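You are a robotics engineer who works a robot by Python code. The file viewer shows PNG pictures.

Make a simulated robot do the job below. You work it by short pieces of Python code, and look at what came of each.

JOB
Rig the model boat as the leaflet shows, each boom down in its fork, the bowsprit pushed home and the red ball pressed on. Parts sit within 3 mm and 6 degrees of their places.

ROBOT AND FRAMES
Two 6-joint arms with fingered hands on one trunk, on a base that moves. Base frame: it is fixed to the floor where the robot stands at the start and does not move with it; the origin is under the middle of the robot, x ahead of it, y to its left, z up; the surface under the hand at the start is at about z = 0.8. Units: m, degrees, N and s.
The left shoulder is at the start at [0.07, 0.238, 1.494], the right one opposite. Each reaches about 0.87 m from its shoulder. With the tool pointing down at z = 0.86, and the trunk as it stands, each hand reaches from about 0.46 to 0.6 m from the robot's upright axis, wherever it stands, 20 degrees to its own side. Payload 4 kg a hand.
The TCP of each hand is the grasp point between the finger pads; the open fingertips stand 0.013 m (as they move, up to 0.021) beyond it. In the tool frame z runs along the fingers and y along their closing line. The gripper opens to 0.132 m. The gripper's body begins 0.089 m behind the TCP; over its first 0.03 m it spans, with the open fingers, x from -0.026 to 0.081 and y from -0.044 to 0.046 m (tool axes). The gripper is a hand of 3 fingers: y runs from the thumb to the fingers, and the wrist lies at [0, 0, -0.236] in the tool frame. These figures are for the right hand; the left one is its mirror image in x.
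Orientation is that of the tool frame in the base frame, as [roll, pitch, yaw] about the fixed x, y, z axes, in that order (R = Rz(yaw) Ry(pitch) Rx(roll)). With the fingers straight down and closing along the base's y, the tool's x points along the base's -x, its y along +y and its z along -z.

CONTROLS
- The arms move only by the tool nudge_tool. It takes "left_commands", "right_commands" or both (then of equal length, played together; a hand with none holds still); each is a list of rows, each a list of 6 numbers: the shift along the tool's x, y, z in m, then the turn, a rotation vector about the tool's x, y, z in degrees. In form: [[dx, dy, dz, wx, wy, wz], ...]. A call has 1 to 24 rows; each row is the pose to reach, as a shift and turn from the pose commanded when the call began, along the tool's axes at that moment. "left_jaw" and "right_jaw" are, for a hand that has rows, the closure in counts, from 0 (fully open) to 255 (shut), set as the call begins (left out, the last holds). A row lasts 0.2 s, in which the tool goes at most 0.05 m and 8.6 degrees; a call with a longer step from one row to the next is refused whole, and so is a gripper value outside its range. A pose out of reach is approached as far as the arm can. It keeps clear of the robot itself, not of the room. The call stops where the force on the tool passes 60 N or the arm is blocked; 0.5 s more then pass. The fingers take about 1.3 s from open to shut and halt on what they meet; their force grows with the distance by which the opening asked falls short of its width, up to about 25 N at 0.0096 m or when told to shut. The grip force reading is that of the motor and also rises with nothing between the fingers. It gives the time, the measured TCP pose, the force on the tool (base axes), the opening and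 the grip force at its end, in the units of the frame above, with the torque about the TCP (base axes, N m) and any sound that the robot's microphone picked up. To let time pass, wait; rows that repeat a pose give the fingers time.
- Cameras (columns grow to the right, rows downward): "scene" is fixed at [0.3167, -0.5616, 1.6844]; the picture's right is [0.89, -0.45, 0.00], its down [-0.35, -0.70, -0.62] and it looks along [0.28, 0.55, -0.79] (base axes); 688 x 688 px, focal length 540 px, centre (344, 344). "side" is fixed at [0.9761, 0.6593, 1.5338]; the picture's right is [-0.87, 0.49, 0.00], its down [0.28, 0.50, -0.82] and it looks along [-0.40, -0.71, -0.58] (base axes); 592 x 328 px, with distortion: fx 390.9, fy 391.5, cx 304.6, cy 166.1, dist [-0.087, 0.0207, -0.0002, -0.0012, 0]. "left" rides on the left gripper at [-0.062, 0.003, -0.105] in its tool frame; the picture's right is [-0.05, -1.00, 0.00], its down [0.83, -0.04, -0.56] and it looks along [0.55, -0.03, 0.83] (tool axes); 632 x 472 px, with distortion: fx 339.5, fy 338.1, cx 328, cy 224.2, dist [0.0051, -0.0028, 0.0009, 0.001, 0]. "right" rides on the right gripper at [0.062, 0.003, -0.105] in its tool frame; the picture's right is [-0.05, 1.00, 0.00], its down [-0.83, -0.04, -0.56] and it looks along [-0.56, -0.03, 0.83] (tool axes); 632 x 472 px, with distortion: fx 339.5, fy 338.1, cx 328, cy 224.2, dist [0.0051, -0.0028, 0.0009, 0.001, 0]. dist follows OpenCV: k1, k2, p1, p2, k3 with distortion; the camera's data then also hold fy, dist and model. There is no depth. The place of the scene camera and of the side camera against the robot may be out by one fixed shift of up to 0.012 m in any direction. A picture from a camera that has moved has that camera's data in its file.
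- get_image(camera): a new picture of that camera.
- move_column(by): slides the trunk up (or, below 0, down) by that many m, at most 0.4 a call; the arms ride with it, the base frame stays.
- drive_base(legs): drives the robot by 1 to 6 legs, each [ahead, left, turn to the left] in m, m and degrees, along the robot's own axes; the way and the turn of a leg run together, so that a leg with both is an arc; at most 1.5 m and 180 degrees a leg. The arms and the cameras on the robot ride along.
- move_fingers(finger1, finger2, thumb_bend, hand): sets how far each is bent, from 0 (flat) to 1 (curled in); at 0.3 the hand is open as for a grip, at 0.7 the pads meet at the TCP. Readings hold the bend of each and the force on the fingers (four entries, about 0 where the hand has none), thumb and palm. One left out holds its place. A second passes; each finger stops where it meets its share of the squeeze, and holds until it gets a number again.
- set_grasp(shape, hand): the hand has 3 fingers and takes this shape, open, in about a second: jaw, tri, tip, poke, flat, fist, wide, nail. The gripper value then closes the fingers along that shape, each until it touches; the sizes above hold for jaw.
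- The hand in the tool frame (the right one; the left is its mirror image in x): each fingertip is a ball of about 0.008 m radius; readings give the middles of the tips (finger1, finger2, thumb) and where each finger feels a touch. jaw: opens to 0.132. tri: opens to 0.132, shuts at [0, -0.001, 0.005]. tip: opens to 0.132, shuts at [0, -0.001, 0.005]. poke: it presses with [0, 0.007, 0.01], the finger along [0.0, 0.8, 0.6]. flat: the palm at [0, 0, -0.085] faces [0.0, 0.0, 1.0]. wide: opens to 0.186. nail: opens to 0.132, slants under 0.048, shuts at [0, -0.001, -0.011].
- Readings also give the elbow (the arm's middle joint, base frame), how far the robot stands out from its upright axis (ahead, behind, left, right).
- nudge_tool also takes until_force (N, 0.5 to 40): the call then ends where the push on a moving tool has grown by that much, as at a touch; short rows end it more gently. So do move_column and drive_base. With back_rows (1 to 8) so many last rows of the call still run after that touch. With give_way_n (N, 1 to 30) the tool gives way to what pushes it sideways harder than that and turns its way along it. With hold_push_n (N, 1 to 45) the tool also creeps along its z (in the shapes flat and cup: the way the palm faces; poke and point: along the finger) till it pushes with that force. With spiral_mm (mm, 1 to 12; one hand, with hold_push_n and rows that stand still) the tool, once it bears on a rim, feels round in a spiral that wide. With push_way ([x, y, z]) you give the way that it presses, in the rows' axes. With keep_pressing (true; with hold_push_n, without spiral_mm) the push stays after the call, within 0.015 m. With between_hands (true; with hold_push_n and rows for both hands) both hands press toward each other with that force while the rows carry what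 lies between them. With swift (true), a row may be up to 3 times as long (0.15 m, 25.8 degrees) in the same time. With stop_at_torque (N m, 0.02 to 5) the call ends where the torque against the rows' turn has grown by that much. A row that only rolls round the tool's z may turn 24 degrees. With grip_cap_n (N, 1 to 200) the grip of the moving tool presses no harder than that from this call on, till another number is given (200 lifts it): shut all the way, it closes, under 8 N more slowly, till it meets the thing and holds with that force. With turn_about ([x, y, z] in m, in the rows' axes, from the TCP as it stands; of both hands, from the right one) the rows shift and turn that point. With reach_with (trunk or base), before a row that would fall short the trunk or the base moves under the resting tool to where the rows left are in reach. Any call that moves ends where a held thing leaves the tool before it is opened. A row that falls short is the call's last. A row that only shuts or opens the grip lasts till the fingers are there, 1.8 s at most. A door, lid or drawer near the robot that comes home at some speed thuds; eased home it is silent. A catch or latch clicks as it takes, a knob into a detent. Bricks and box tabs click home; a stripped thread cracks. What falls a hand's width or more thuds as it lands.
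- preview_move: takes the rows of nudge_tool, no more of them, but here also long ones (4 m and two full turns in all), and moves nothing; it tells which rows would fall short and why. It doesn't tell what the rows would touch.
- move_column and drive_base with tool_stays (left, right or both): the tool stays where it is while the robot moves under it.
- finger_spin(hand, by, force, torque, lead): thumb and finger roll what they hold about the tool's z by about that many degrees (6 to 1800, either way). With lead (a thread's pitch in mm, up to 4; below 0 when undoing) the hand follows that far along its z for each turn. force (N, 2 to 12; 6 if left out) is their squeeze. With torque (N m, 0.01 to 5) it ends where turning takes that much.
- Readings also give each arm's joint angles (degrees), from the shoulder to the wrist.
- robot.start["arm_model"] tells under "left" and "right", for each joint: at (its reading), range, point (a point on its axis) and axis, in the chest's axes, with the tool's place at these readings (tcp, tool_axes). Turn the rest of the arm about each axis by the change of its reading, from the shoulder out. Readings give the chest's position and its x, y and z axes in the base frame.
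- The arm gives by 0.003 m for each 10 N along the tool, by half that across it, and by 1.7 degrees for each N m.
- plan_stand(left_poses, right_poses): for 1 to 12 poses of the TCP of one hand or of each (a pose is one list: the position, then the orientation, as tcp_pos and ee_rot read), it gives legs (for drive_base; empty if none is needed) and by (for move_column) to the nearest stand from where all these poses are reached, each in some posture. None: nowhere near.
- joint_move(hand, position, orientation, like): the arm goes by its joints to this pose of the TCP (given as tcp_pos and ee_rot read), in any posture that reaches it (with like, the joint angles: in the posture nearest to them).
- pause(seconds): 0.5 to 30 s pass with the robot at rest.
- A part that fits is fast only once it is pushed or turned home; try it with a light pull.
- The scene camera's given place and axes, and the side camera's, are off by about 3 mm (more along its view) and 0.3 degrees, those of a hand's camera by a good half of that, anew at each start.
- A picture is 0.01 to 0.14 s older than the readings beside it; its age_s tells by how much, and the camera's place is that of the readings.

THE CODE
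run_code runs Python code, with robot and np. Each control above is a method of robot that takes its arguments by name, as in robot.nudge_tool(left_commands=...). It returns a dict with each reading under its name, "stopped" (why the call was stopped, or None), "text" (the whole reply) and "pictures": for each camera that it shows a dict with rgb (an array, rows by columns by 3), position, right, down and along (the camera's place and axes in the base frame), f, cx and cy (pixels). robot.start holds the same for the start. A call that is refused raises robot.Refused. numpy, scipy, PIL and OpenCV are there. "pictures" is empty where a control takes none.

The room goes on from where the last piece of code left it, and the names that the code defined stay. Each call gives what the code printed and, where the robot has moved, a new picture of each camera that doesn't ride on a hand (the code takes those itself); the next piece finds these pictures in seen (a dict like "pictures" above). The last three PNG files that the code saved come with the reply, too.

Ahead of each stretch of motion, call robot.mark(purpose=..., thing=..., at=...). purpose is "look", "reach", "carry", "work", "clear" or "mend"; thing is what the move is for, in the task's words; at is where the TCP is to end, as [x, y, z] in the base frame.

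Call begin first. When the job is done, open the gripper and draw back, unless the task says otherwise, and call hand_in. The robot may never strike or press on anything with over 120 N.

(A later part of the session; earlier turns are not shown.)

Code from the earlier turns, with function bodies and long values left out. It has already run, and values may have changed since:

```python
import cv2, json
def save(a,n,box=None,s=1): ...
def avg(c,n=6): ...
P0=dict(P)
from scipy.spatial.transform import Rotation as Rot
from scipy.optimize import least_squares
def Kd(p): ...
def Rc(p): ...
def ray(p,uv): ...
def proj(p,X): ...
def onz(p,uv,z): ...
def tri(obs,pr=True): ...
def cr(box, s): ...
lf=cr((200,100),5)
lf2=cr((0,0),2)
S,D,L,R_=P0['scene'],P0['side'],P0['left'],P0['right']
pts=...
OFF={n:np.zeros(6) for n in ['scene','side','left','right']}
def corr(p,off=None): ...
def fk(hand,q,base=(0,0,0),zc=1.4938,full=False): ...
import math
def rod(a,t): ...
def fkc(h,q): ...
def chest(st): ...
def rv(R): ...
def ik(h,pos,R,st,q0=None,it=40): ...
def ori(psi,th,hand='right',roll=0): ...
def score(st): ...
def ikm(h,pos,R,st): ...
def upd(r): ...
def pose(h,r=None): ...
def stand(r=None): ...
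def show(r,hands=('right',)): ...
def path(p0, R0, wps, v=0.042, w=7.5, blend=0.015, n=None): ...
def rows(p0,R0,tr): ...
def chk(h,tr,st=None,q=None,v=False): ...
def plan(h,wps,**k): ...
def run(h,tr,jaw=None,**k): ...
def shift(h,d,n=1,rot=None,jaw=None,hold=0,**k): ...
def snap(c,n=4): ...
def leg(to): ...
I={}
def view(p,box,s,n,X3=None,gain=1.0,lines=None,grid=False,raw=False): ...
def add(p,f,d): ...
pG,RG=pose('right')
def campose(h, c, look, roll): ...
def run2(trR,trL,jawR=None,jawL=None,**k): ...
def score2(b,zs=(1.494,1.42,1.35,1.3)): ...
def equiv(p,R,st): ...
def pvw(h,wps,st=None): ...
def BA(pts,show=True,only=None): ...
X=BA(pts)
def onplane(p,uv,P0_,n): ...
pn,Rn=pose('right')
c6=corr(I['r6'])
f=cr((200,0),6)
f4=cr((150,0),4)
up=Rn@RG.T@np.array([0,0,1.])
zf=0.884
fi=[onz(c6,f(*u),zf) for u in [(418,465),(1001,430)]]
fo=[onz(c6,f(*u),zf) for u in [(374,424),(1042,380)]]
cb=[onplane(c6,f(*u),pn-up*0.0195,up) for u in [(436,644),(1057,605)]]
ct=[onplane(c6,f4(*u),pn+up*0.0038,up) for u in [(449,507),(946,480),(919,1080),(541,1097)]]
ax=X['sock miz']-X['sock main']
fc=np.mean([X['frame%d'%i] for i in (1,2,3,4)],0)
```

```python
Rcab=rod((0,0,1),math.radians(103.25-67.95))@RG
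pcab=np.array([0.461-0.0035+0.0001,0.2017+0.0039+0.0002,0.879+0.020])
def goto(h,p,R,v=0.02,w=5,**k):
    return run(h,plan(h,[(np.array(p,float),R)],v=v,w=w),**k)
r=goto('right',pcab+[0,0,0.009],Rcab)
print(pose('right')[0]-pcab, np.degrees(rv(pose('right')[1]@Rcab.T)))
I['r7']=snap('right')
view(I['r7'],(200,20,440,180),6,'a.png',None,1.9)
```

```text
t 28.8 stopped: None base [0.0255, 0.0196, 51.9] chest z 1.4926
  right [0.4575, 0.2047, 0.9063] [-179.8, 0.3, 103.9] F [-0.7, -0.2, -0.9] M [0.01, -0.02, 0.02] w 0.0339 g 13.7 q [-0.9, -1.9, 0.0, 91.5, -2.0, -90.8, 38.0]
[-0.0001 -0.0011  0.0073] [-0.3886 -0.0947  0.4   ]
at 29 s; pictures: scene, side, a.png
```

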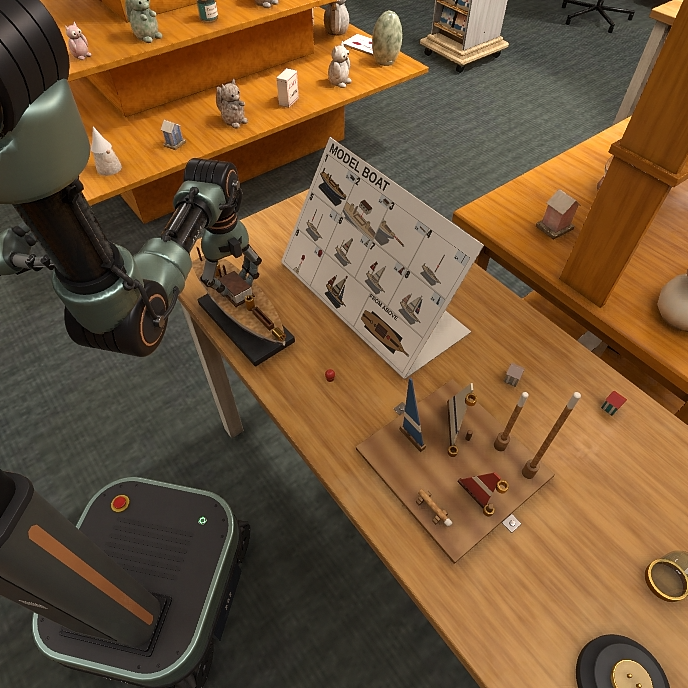

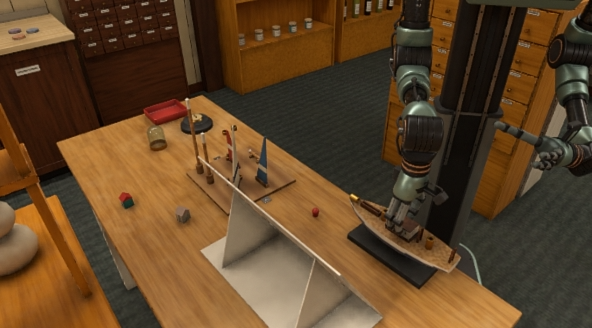

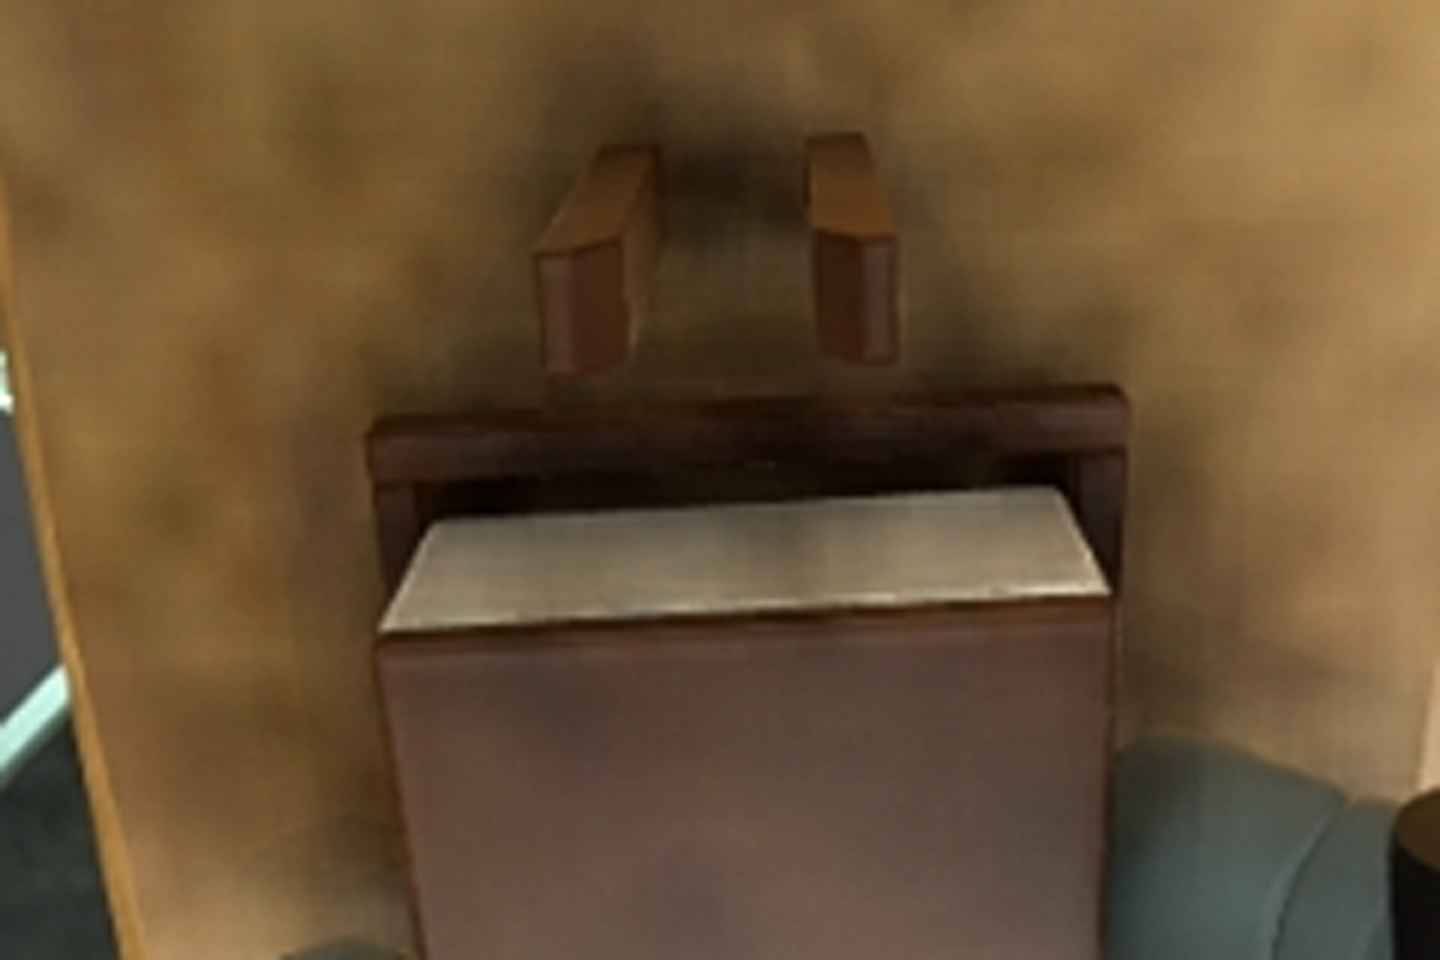

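```python
p0,R0=pose('right')
tr=[(p0+[-0.0002,0.001,-0.001],R0)]+[(p0+[-0.0002,0.001,-0.001-0.002*i],R0) for i in range(1,6)]
r=run('right',tr,until_force=3)
print(r['text'][:300])
I['r8']=snap('right'); I['l8']=snap('left')
view(I['r8'],(200,20,440,180),5,'a.png',None,1.9)
view(I['l8'],(240,265,380,365),8,'b.png',None,1.3)
```

```text
t 30.4 stopped: stopped in row 6 (right hand): the force on the tool changed by as much as was asked; the commanded pose now lies on the row's line, as far along as the tool got base [0.0255, 0.0197, 51.9] chest z 1.4926
  right [0.4568, 0.2068, 0.9025] [-179.8, 0.3, 103.9] F [0.2, 0.8, 0.0] M [-0.01, 0.04, -0.02] w 0.0339 g 14.3 q [-0.8, -1.9, 0.0, 90.3, -2.0, -89.8, 38.1]
time_s: 30.4
left_tcp_pos: [0.2157, 0.2727, 1.0868]
left_ee_rot: [0.1, 70.8, -17.9]
left_ft_force: [0.2, 0.1, -0.2]
left_moment: [0.01, 0.01, -0.04]
left_width: 0.1319
left_finger_force: 0.1
left_shape: jaw
left_bend: [0.3, 0.3, 0.3]
left_finger forces: [0.0, 0.0, 0.1, 0.1, 0.1, 0.1]
left_fingertips
at 30 s; pictures: scene, side, a.png, b.png
```

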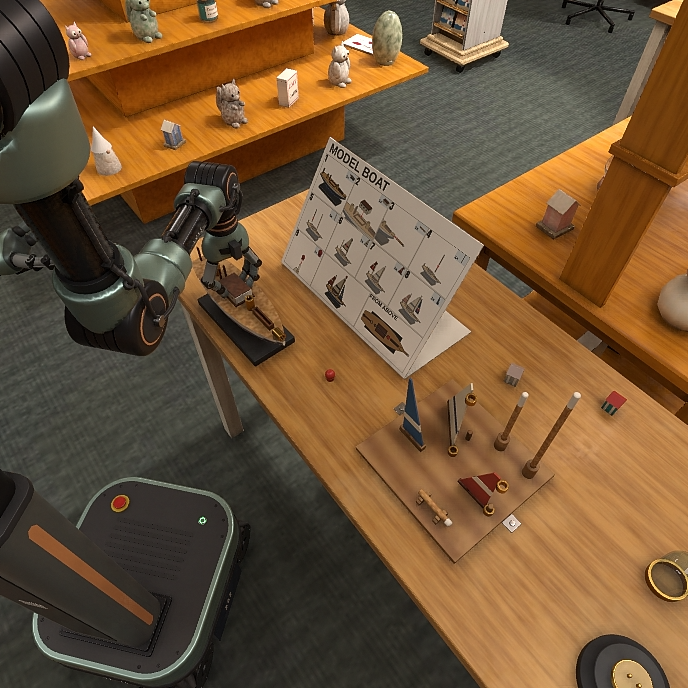

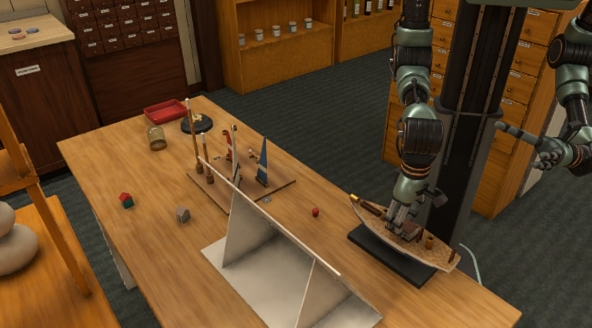

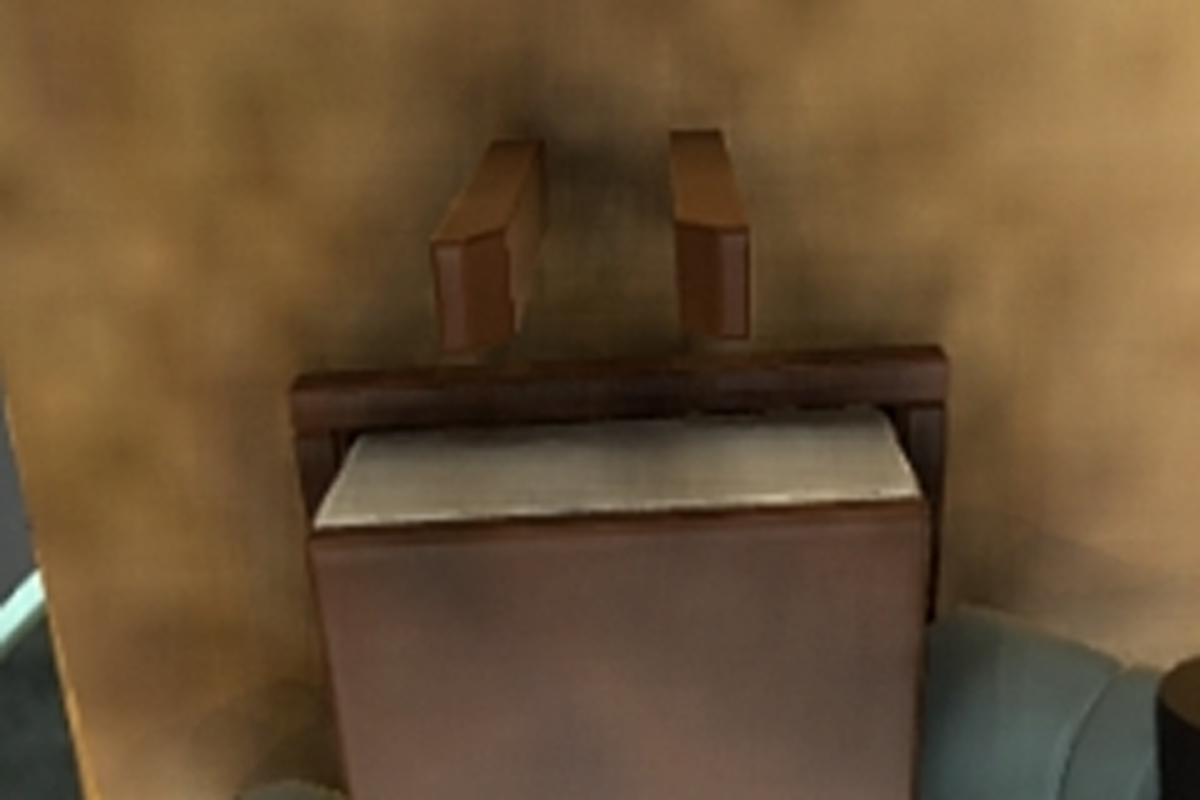

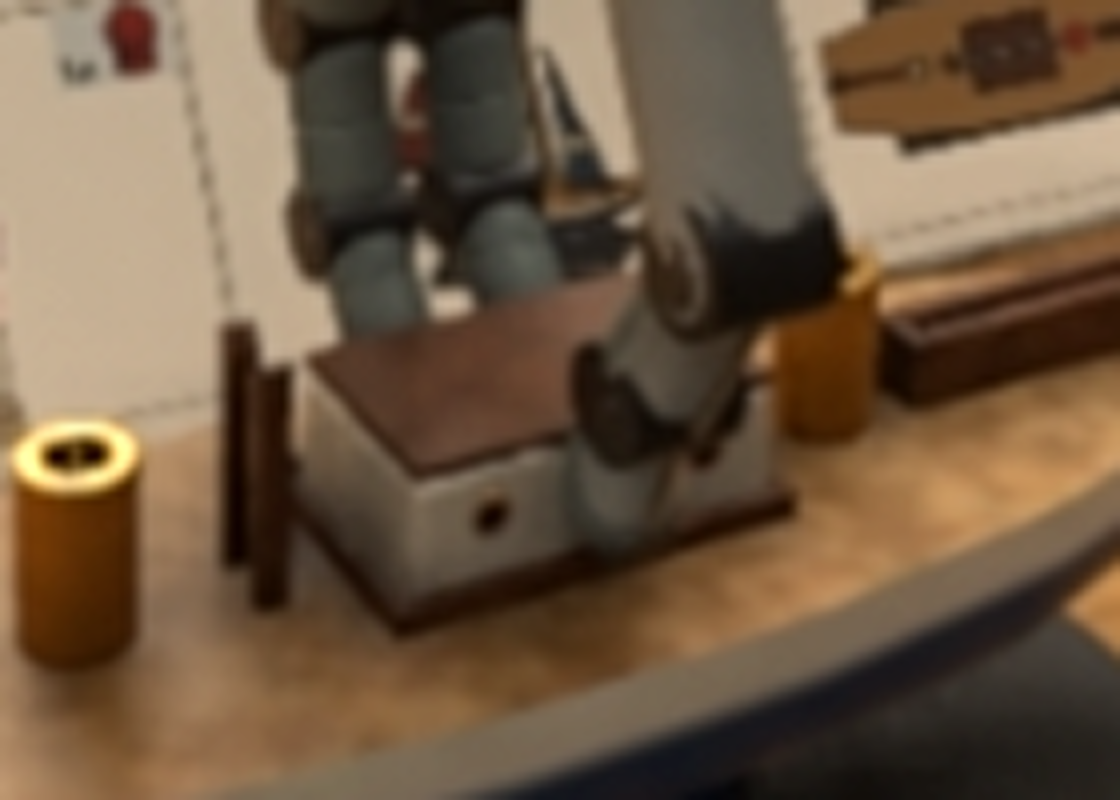

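```python
p0,R0=pose('right')
tr=[(p0+[0.0002,-0.001,0],R0)]+[(p0+[0.0002,-0.001,-0.001*i],R0) for i in range(1,6)]
r=run('right',tr,until_force=4)
I['r8']=snap('right'); I['l8']=snap('left')
view(I['r8'],(200,20,440,180),5,'a.png',None,1.9)
view(I['l8'],(240,265,380,365),8,'b.png',None,1.3)
```

```text
t 31.8 stopped: stopped in row 4 (right hand): the force on the tool changed by as much as was asked; the commanded pose now lies on the row's line, as far along as the tool got base [0.0255, 0.0197, 51.9] chest z 1.4926
  right [0.4563, 0.207, 0.9025] [-179.8, 0.2, 103.9] F [0.0, -0.1, -0.1] M [0.03, 0.0, 0.0] w 0.0339 g 13.9 q [-0.8, -2.0, 0.0, 90.3, -2.0, -89.7, 38.1]
at 32 s; pictures: scene, side, a.png, b.png
```

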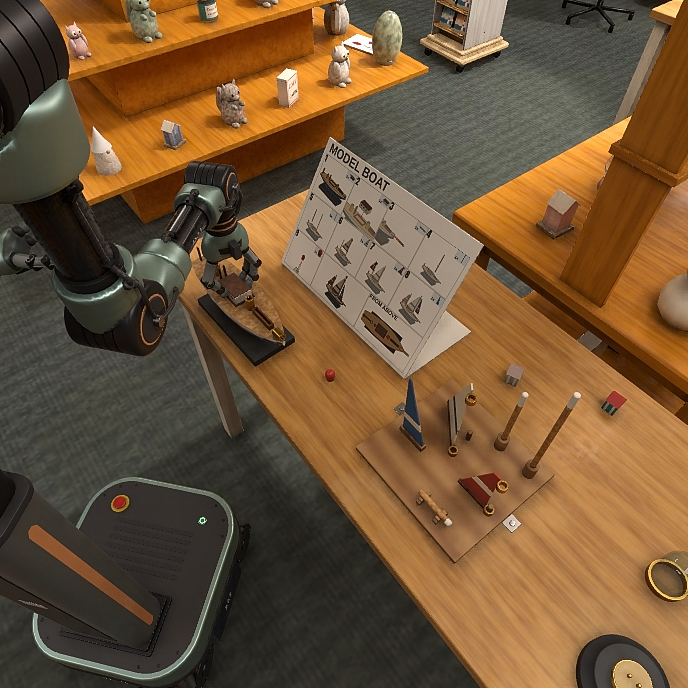

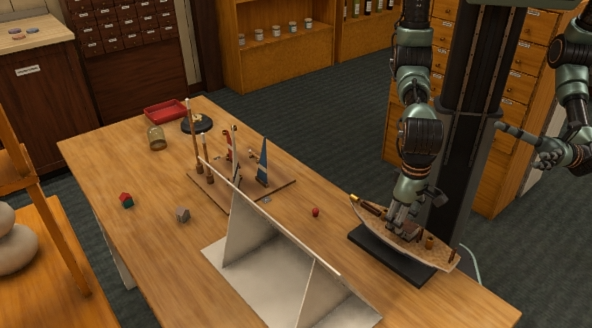

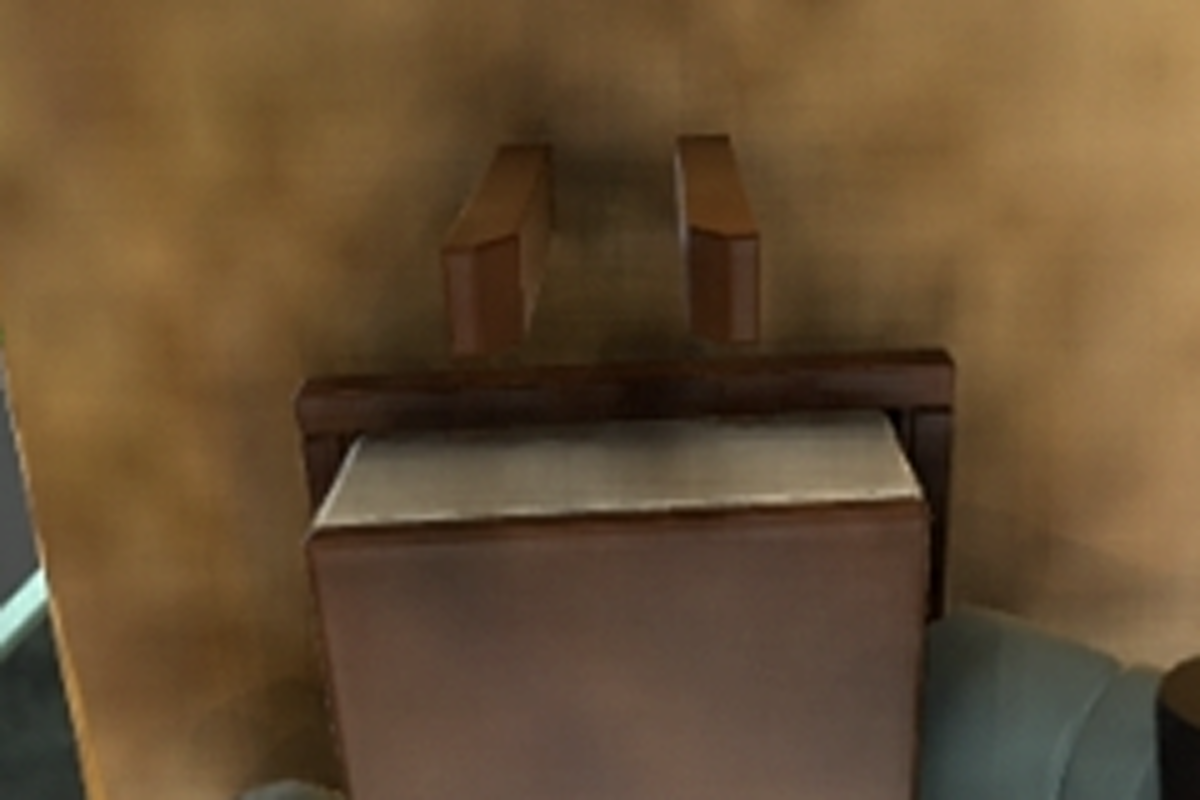

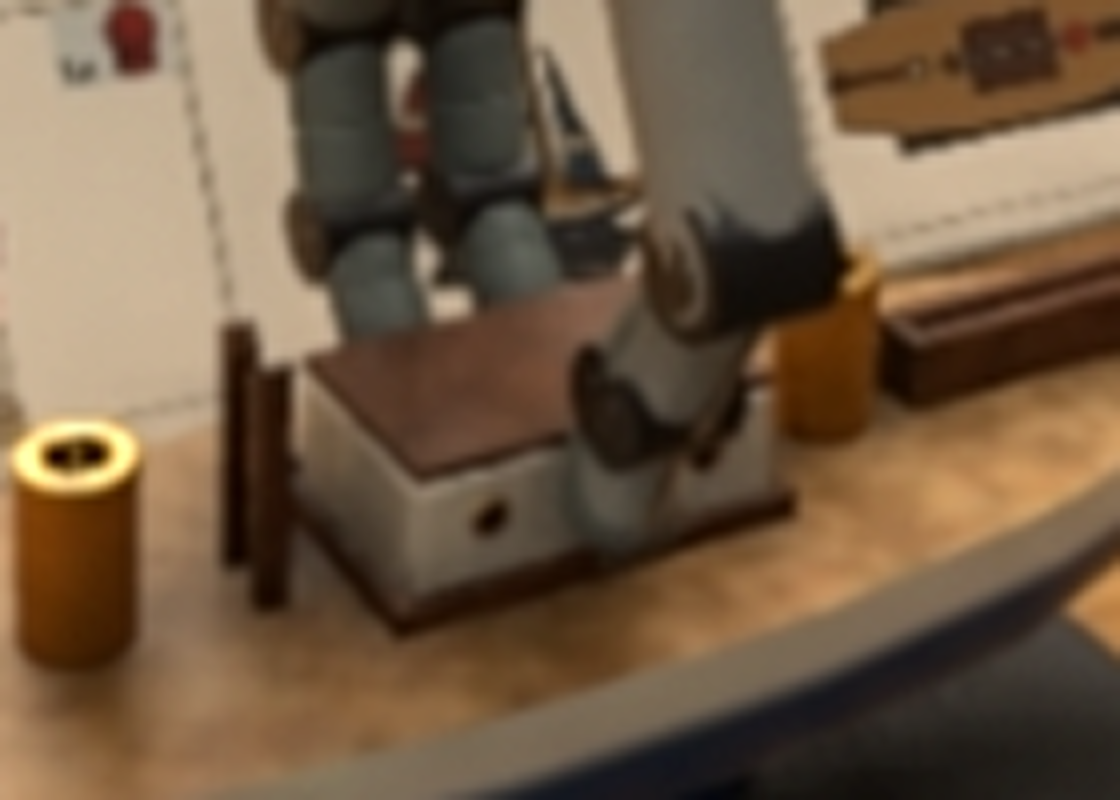

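```python
robot.mark(purpose='clear',thing='cabin',at=[0.46,0.2,0.96])
r=shift('right',(0,0,0),jaw=165)
def intool(p,uv,x,h='right'):
    pn,Rn=pose(h,p['rd']); W=onplane(corr(p),uv,pn+Rn[:,0]*x,Rn[:,0]); return Rn.T@(W-pn)
for nm,uv,x in [('f1 dist',(922,315),0.021),('f1 mid',(1115,425),0.023),('f1 mid outer',(1212,455),0.022),('th dist',(432,413),0.009),('th mid',(205,538),0.011),('th mid outer',(116,590),0.011)]:
    print(nm,intool(I['r5'],lf2(*uv),x))
for nm,uv,x in [('f1 dist',(1025,320),0.021),('f1 mid',(1215,440),0.023),('th dist',(337,425),0.009),('th mid',(135,555),0.011)]:
    print('69mm',nm,intool(I['r2'],lf2(*uv),x))
I['r9']=snap('right'); I['l9']=snap('left')
view(I['r9'],(150,0,500,330),3,'a.png',None,1.7)
view(I['l9'],(240,265,380,365),8,'b.png',None,1.3)
view(P0['right'],(170,225,270,335),10,'c.png',None,2.0)
```

```text
t 33.0 stopped: None base [0.0255, 0.0196, 51.9] chest z 1.4926
  right [0.4564, 0.2068, 0.9022] [-179.8, 0.3, 103.9] F [-0.4, 0.0, -0.5] M [0.02, -0.03, -0.03] w 0.046 g 0.2 q [-0.8, -1.9, 0.0, 90.2, -2.0, -89.7, 38.1]
f1 dist [ 0.021   0.0392 -0.0143]
f1 mid [ 0.023   0.0466 -0.0478]
f1 mid outer [ 0.022   0.0533 -0.052 ]
th dist [ 0.009  -0.033  -0.0146]
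th mid [ 0.011  -0.0504 -0.0447]
th mid outer [ 0.011  -0.0554 -0.0527]
69mm f1 dist [ 0.021   0.0506 -0.0192]
69mm f1 mid [ 0.023   0.0526 -0.0518]
69mm th dist [ 0.009  -0.0462 -0.018 ]
69mm th mid [ 0.011  -0.0562 -0.0478]
at 33 s; pictures: scene, side, a.png, b.png, c.png
```

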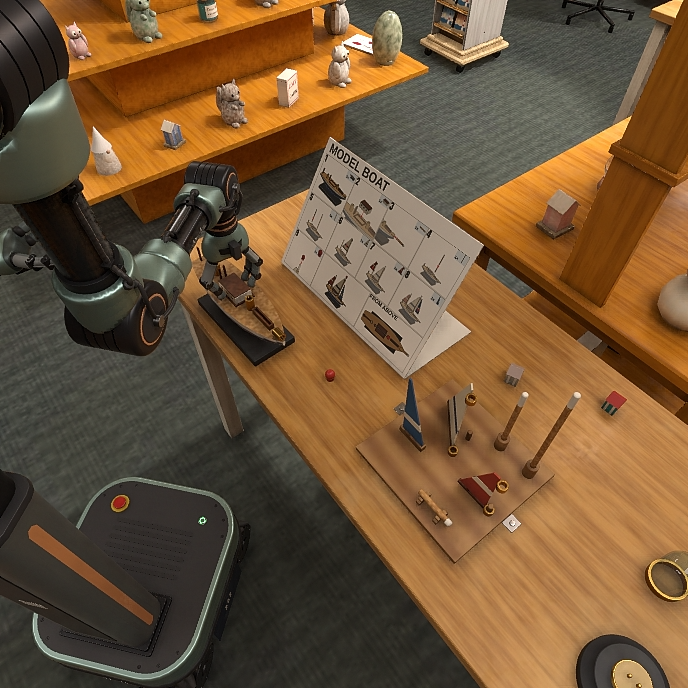

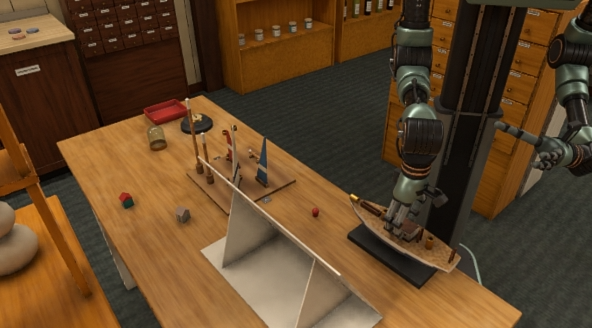

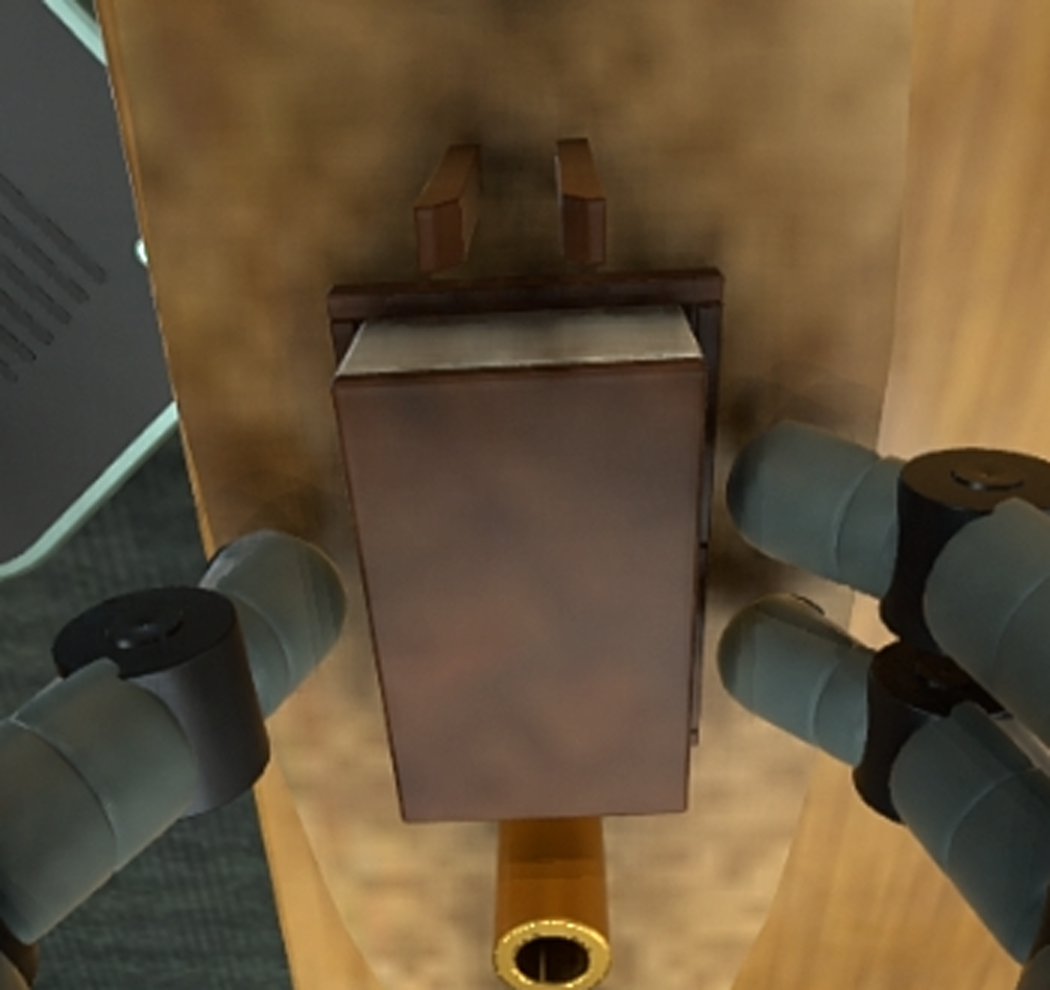

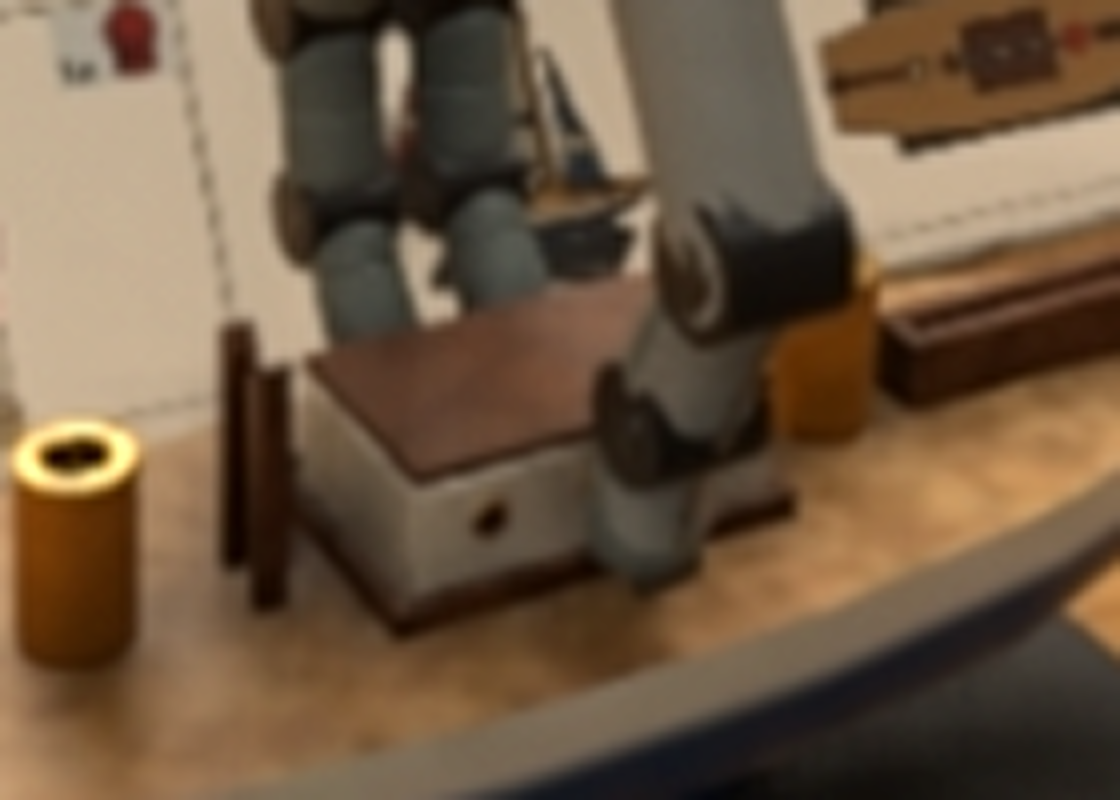

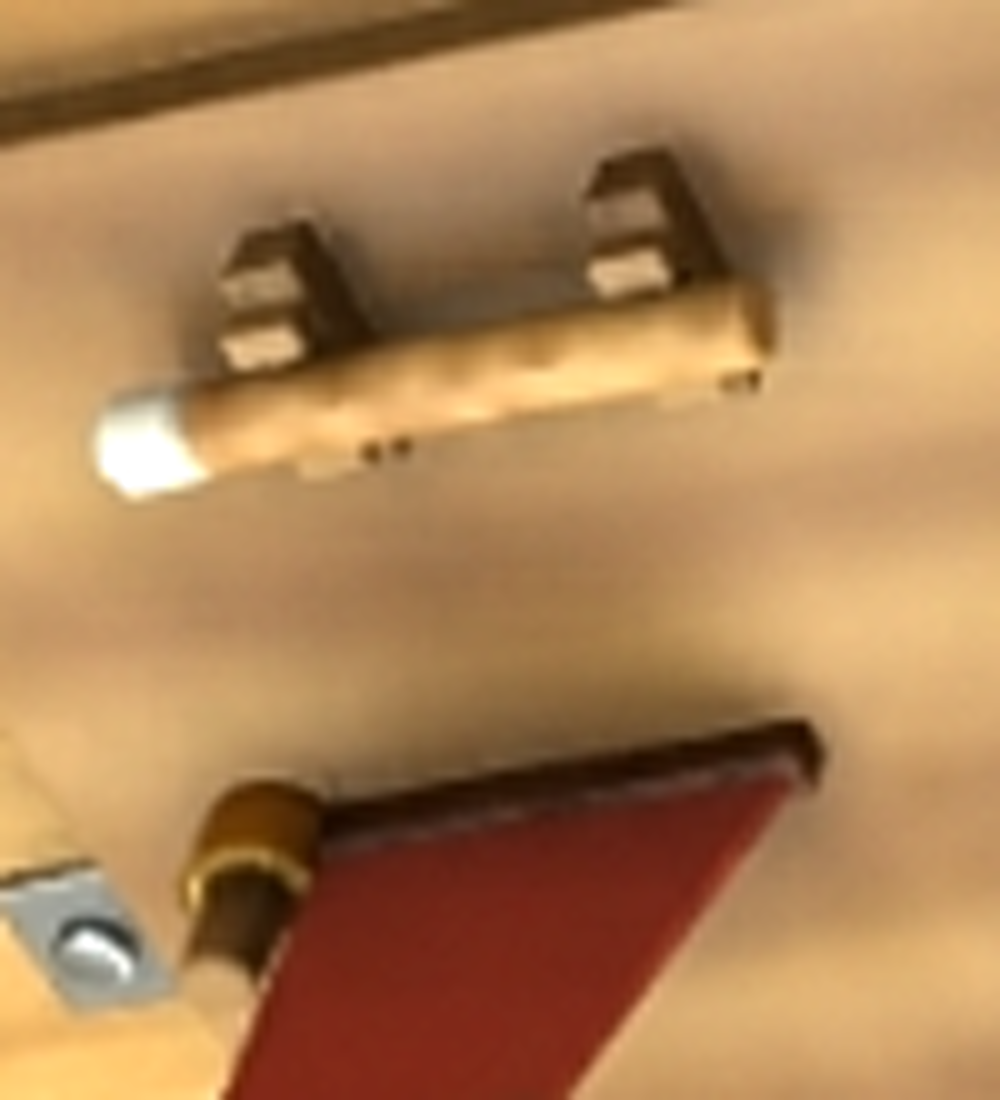

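```python
p0,R0=pose('right')
tr=plan('right',[(p0+[0,0,0.035],R0),((0.478,0.115,0.955),ori(103,90))]); chk('right',tr)
r=run('right',tr)
robot.mark(purpose='reach',thing='bowsprit',at=[0.597,-0.336,0.827])
r=upd(robot.set_grasp(shape='tip',hand='right')); print(r['right_fingertips'],r['right_bend'])
I['r10']=snap('right',8); I['l10']=snap('left',8)
view(I['r10'],(0,0,632,472),2,'a.png',None,1.7)
view(I['r10'],(250,0,410,280),5,'b.png',None,1.7)
view(I['l10'],(240,265,420,365),8,'c.png',None,1.3)
```

```text
right 5 margins [7, 9, 14, 18, 18] maxstep 6 q end [-12.  14.   0. 109.  14. -97.  43.] elbow [ 0.2975 -0.1448  1.1826] wrist [0.4782 0.1154 1.1914]
t 34.5 stopped: None base [0.0255, 0.0196, 51.9] chest z 1.4927
  right [0.4793, 0.1159, 0.9551] [-179.9, 0.0, 103.0] F [0.5, 0.9, 0.5] M [0.01, 0.0, -0.04] w 0.0461 g 0.0 q [-12.0, 14.8, 0.0, 109.6, 14.6, -96.9, 43.9]
[[0.012, 0.0707, 0.0063], [-0.0119, 0.0711, 0.0055], [-0.0002, -0.0743, 0.0049]] [0.31, 0.31, 0.31]
at 35 s; pictures: scene, side, a.png, b.png, c.png
```

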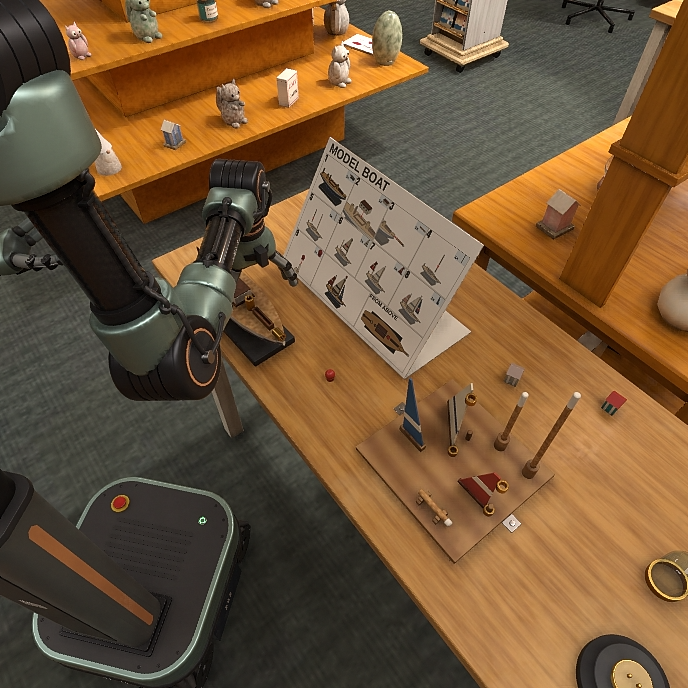

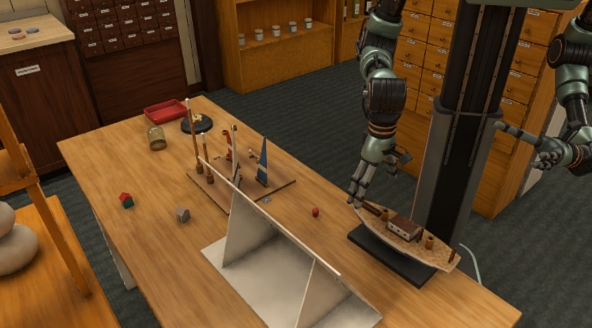

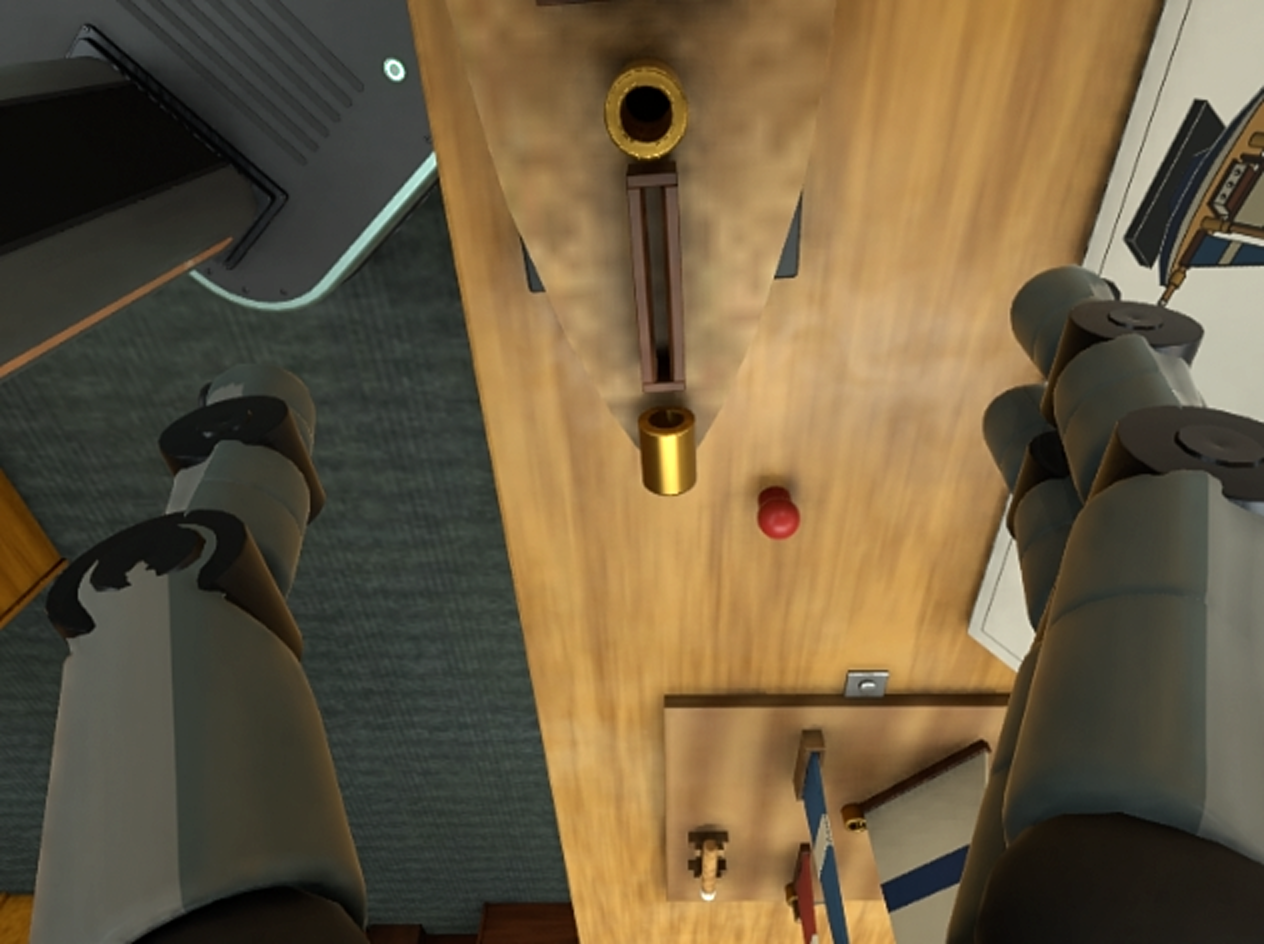

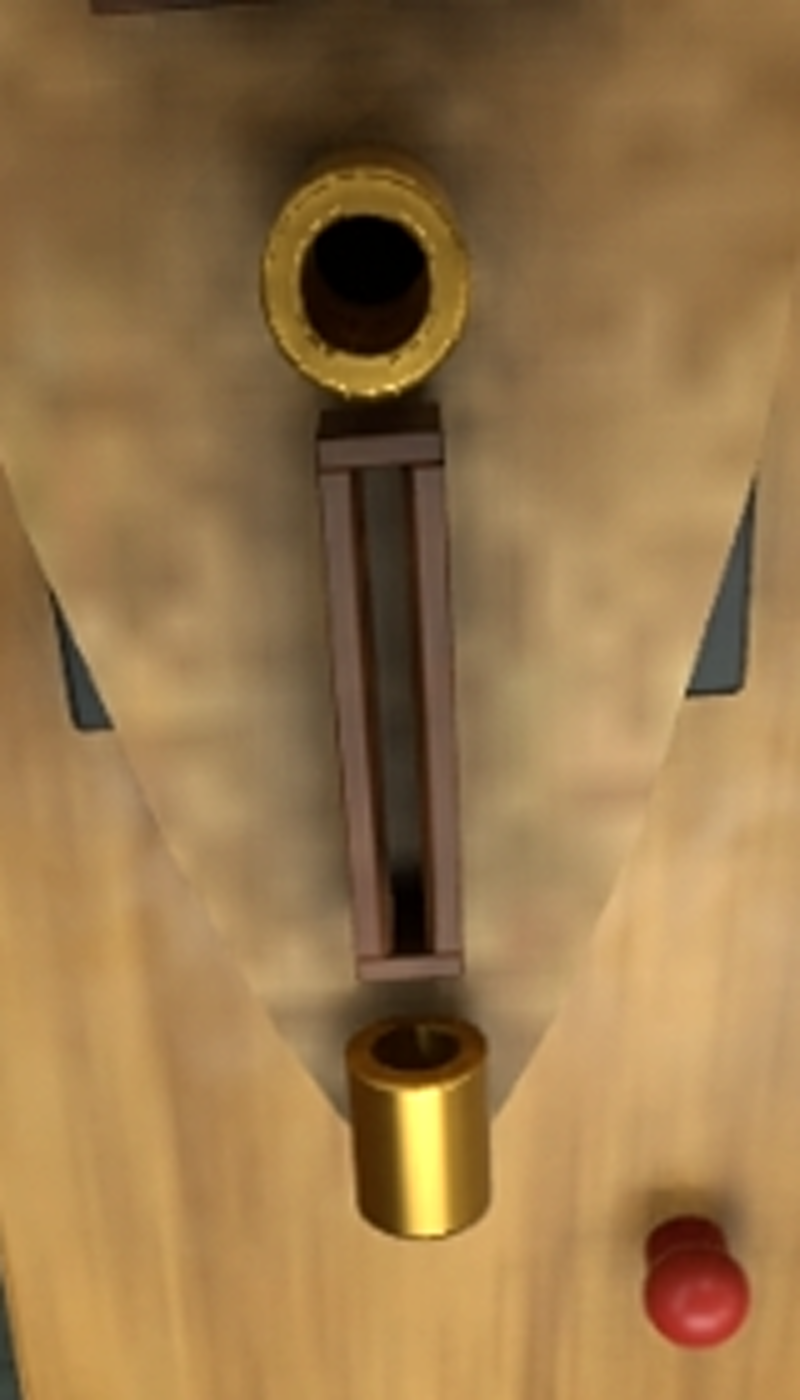

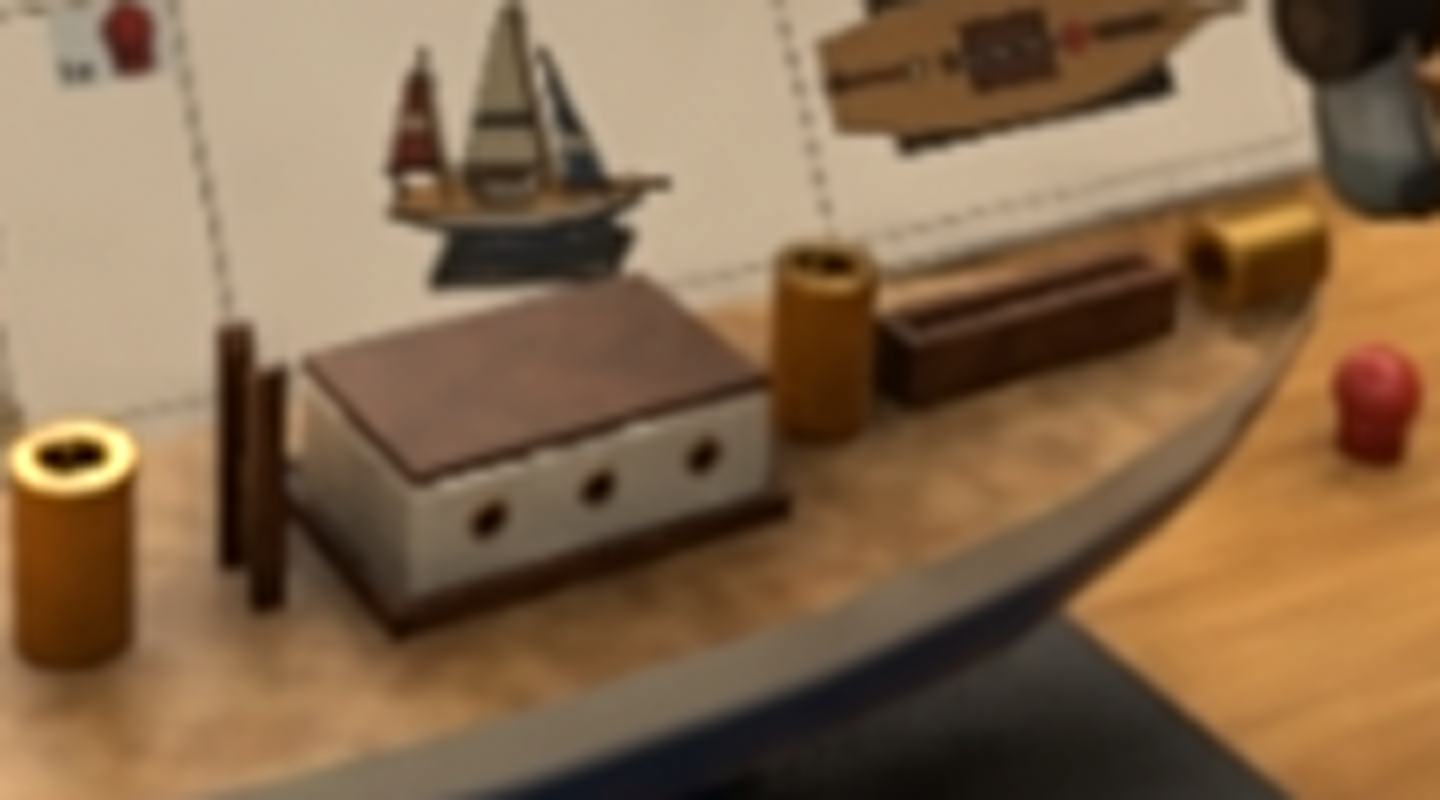

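```python
add(I['r10'],cr((250,0),5),{'sock main':(366,284),'tubeA':(416,1048),'slotAN':(318,441),'slotAF':(443,433),'slotFN':(359,981),'slotFF':(465,974),'ball':(696,1296)})
add(I['l10'],cr((240,265),8),{'tubeA':(1211,266),'slotAN':(905,340),'slotAF':(880,319),'slotFN':(1176,268),'slotFF':(1142,253),'roofAF':(303,360),'roofAN':(414,480),'roofFF':(641,276),'sock main':(825,263),'sock miz':(73,455)})
add(I['r9'],cr((150,0),3),{'roofAN':(334,380),'roofAF':(705,361),'roofFF':(689,811),'sock main':(552,958)})
add(I['r10'],lf2,{'screwL':(867,685),'board corner near-left':(665,708),'sprit tip':(709,895),'main low ring':(855,824),'main boom end':(987,745),'sprit heel':(709,845)})
add(I['l2'],cr((310,170),6),{'tubeA':(1122,899)})
add(L,lf,{'slotAN':(1003,452),'slotFN':(1260,410)})
add(I['s2'],cr((190,240),7),{'slotFN':(558,606),'slotFF':(585,587)})
X=BA(pts,only=['sock main','sock miz','tubeA','slotAN','slotAF','slotFN','slotFF','roofAF','roofAN','roofFF','ball','sprit tip','sprit heel','screwL','main low ring','main boom end','forkM1','forkM2'])
c=corr(I['r10']); f=cr((250,0),5); zs=X['sock main'][2]
print('socket outer',np.linalg.norm(onz(c,f(262,284),zs)-onz(c,f(470,284),zs)),'inner',np.linalg.norm(onz(c,f(301,284),zs)-onz(c,f(431,284),zs)))
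zt=X['tubeA'][2]
print('tube outer',np.linalg.norm(onz(c,f(345,1052),zt)-onz(c,f(488,1046),zt)),'inner',np.linalg.norm(onz(c,f(371,1050),zt)-onz(c,f(461,1046),zt)),'front',onz(c,f(425,1238),zt+0.0078))
zz=np.mean([X[k][2] for k in ['slotAN','slotAF','slotFN','slotFF']])
si=[onz(c,f(*u),zz) for u in [(351,470),(413,465),(384,956),(437,953)]]; print(zz,si,np.linalg.norm(si[0]-si[1]),np.linalg.norm(si[2]-si[3]),np.linalg.norm(si[0]-si[2]))
```

```text
scene [-1.1109  4.3147  4.7777] [-0.1905  0.1434 -0.0843]
side [0.9004 4.897  4.4232] [-0.1078  0.1154  0.0994]
left [-0.1508  1.8189  3.0426] [ 0.007   0.0161 -0.0182]
right [1.2916 1.2868 1.4016] [ 0.0552 -0.1324 -0.1278]
sock main [0.4695 0.1554 0.9091] [[0.3, 0.4], [0.2, 0.9], [0.2, 0.1], [0.2, -0.4], [-0.1, 0.0], [1.9, -0.3], [0.2, 0.1], [-1.3, 0.3]]
sock miz [0.4413 0.2757 0.9089] [[0.2, 0.6], [-0.1, 0.4], [-0.2, -0.0], [0.5, -0.4], [0.2, -0.1], [0.1, 0.0]]
tubeA [0.4883 0.0736 0.8897] [[0.5, 0.1], [0.1, 0.0], [-0.5, 0.1]]
slotAN [0.4679 0.1396 0.8942] [[2.8, 0.1], [1.3, 0.2], [-0.7, 1.1]]
slotAF [0.4779 0.1419 0.8933] [[-0.1, 0.1], [-0.2, 0.0]]
slotFN [0.4817 0.0843 0.8936] [[3.8, -0.7], [0.3, 0.1], [1.1, 0.4], [-0.5, -0.1]]
slotFF [0.4912 0.0862 0.8929] [[0.0, -0.2], [0.0, -0.4], [-0.0, 0.5]]
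roofAF [0.4688 0.2397 0.9036] [[-0.3, 0.1], [-0.1, 0.4]]
roofAN [0.4324 0.2308 0.9036] [[-0.1, 0.0], [-0.0, 0.1]]
roofFF [0.4835 0.1814 0.9033] [[0.2, -0.2], [0.0, -0.3]]
ball [ 0.5602 -0.015   0.814 ] [[-0.1, 0.9], [0.1, 0.2], [0.0, 0.1], [-0.2, 0.2], [-0.3, 0.8], [2.4, -0.1]]
sprit tip [ 0.6016 -0.3649  0.8247] [[0.0, -0.0], [0.2, 0.1], [0.1, -0.1], [0.3, 0.0], [-0.5, 0.9], [0.4, 0.0]]
sprit heel [ 0.5905 -0.2993  0.8217] [[-0.2, -0.5], [-0.7, -0.6], [2.6, 0.0]]
screwL [ 0.6489 -0.1389  0.8037] [[0.0, -0.3], [0.6, 0.3], [-0.4, -0.6], [-0.1, 0.0], [-0.1, 0.4], [0.7, 1.1]]
main low ring [ 0.6808 -0.2594  0.8192] [[-0.4, 0.0], [-0.2, -0.3], [1.7, 0.1]]
main boom end [ 0.7331 -0.1686  0.8121] [[0.4, -0.1], [-0.3, 0.5], [-0.4, -0.2], [0.1, 0.9], [-0.2, -0.1]]
forkM1 [0.4537 0.2523 0.9184] [[0.2, 0.4], [-0.0, 0.4], [0.3, -0.4], [-0.0, -0.8], [0.1, 0.3], [-0.3, -0.1]]
forkM2 [0.4418 0.2494 0.9183] [[-0.1, -0.3], [0.2, -0.1], [0.2, -1.1], [-1.4, 0.4], [-0.2, -0.3]]
socket outer 0.016680768460892555 inner 0.010425556028489784
tube outer 0.016757748249862706 inner 0.010544369209551594 front [0.493  0.0521 0.8975]
0.8934991703148538 [array([0.4701, 0.1373, 0.8935]), array([0.4757, 0.1387, 0.8935]), array([0.4819, 0.087 , 0.8935]), array([0.4876, 0.0884, 0.8935])] 0.005821718415598333 0.0058651416852147495 0.051661116176851096
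at 35 s; pictures: none, as the robot has not moved
```

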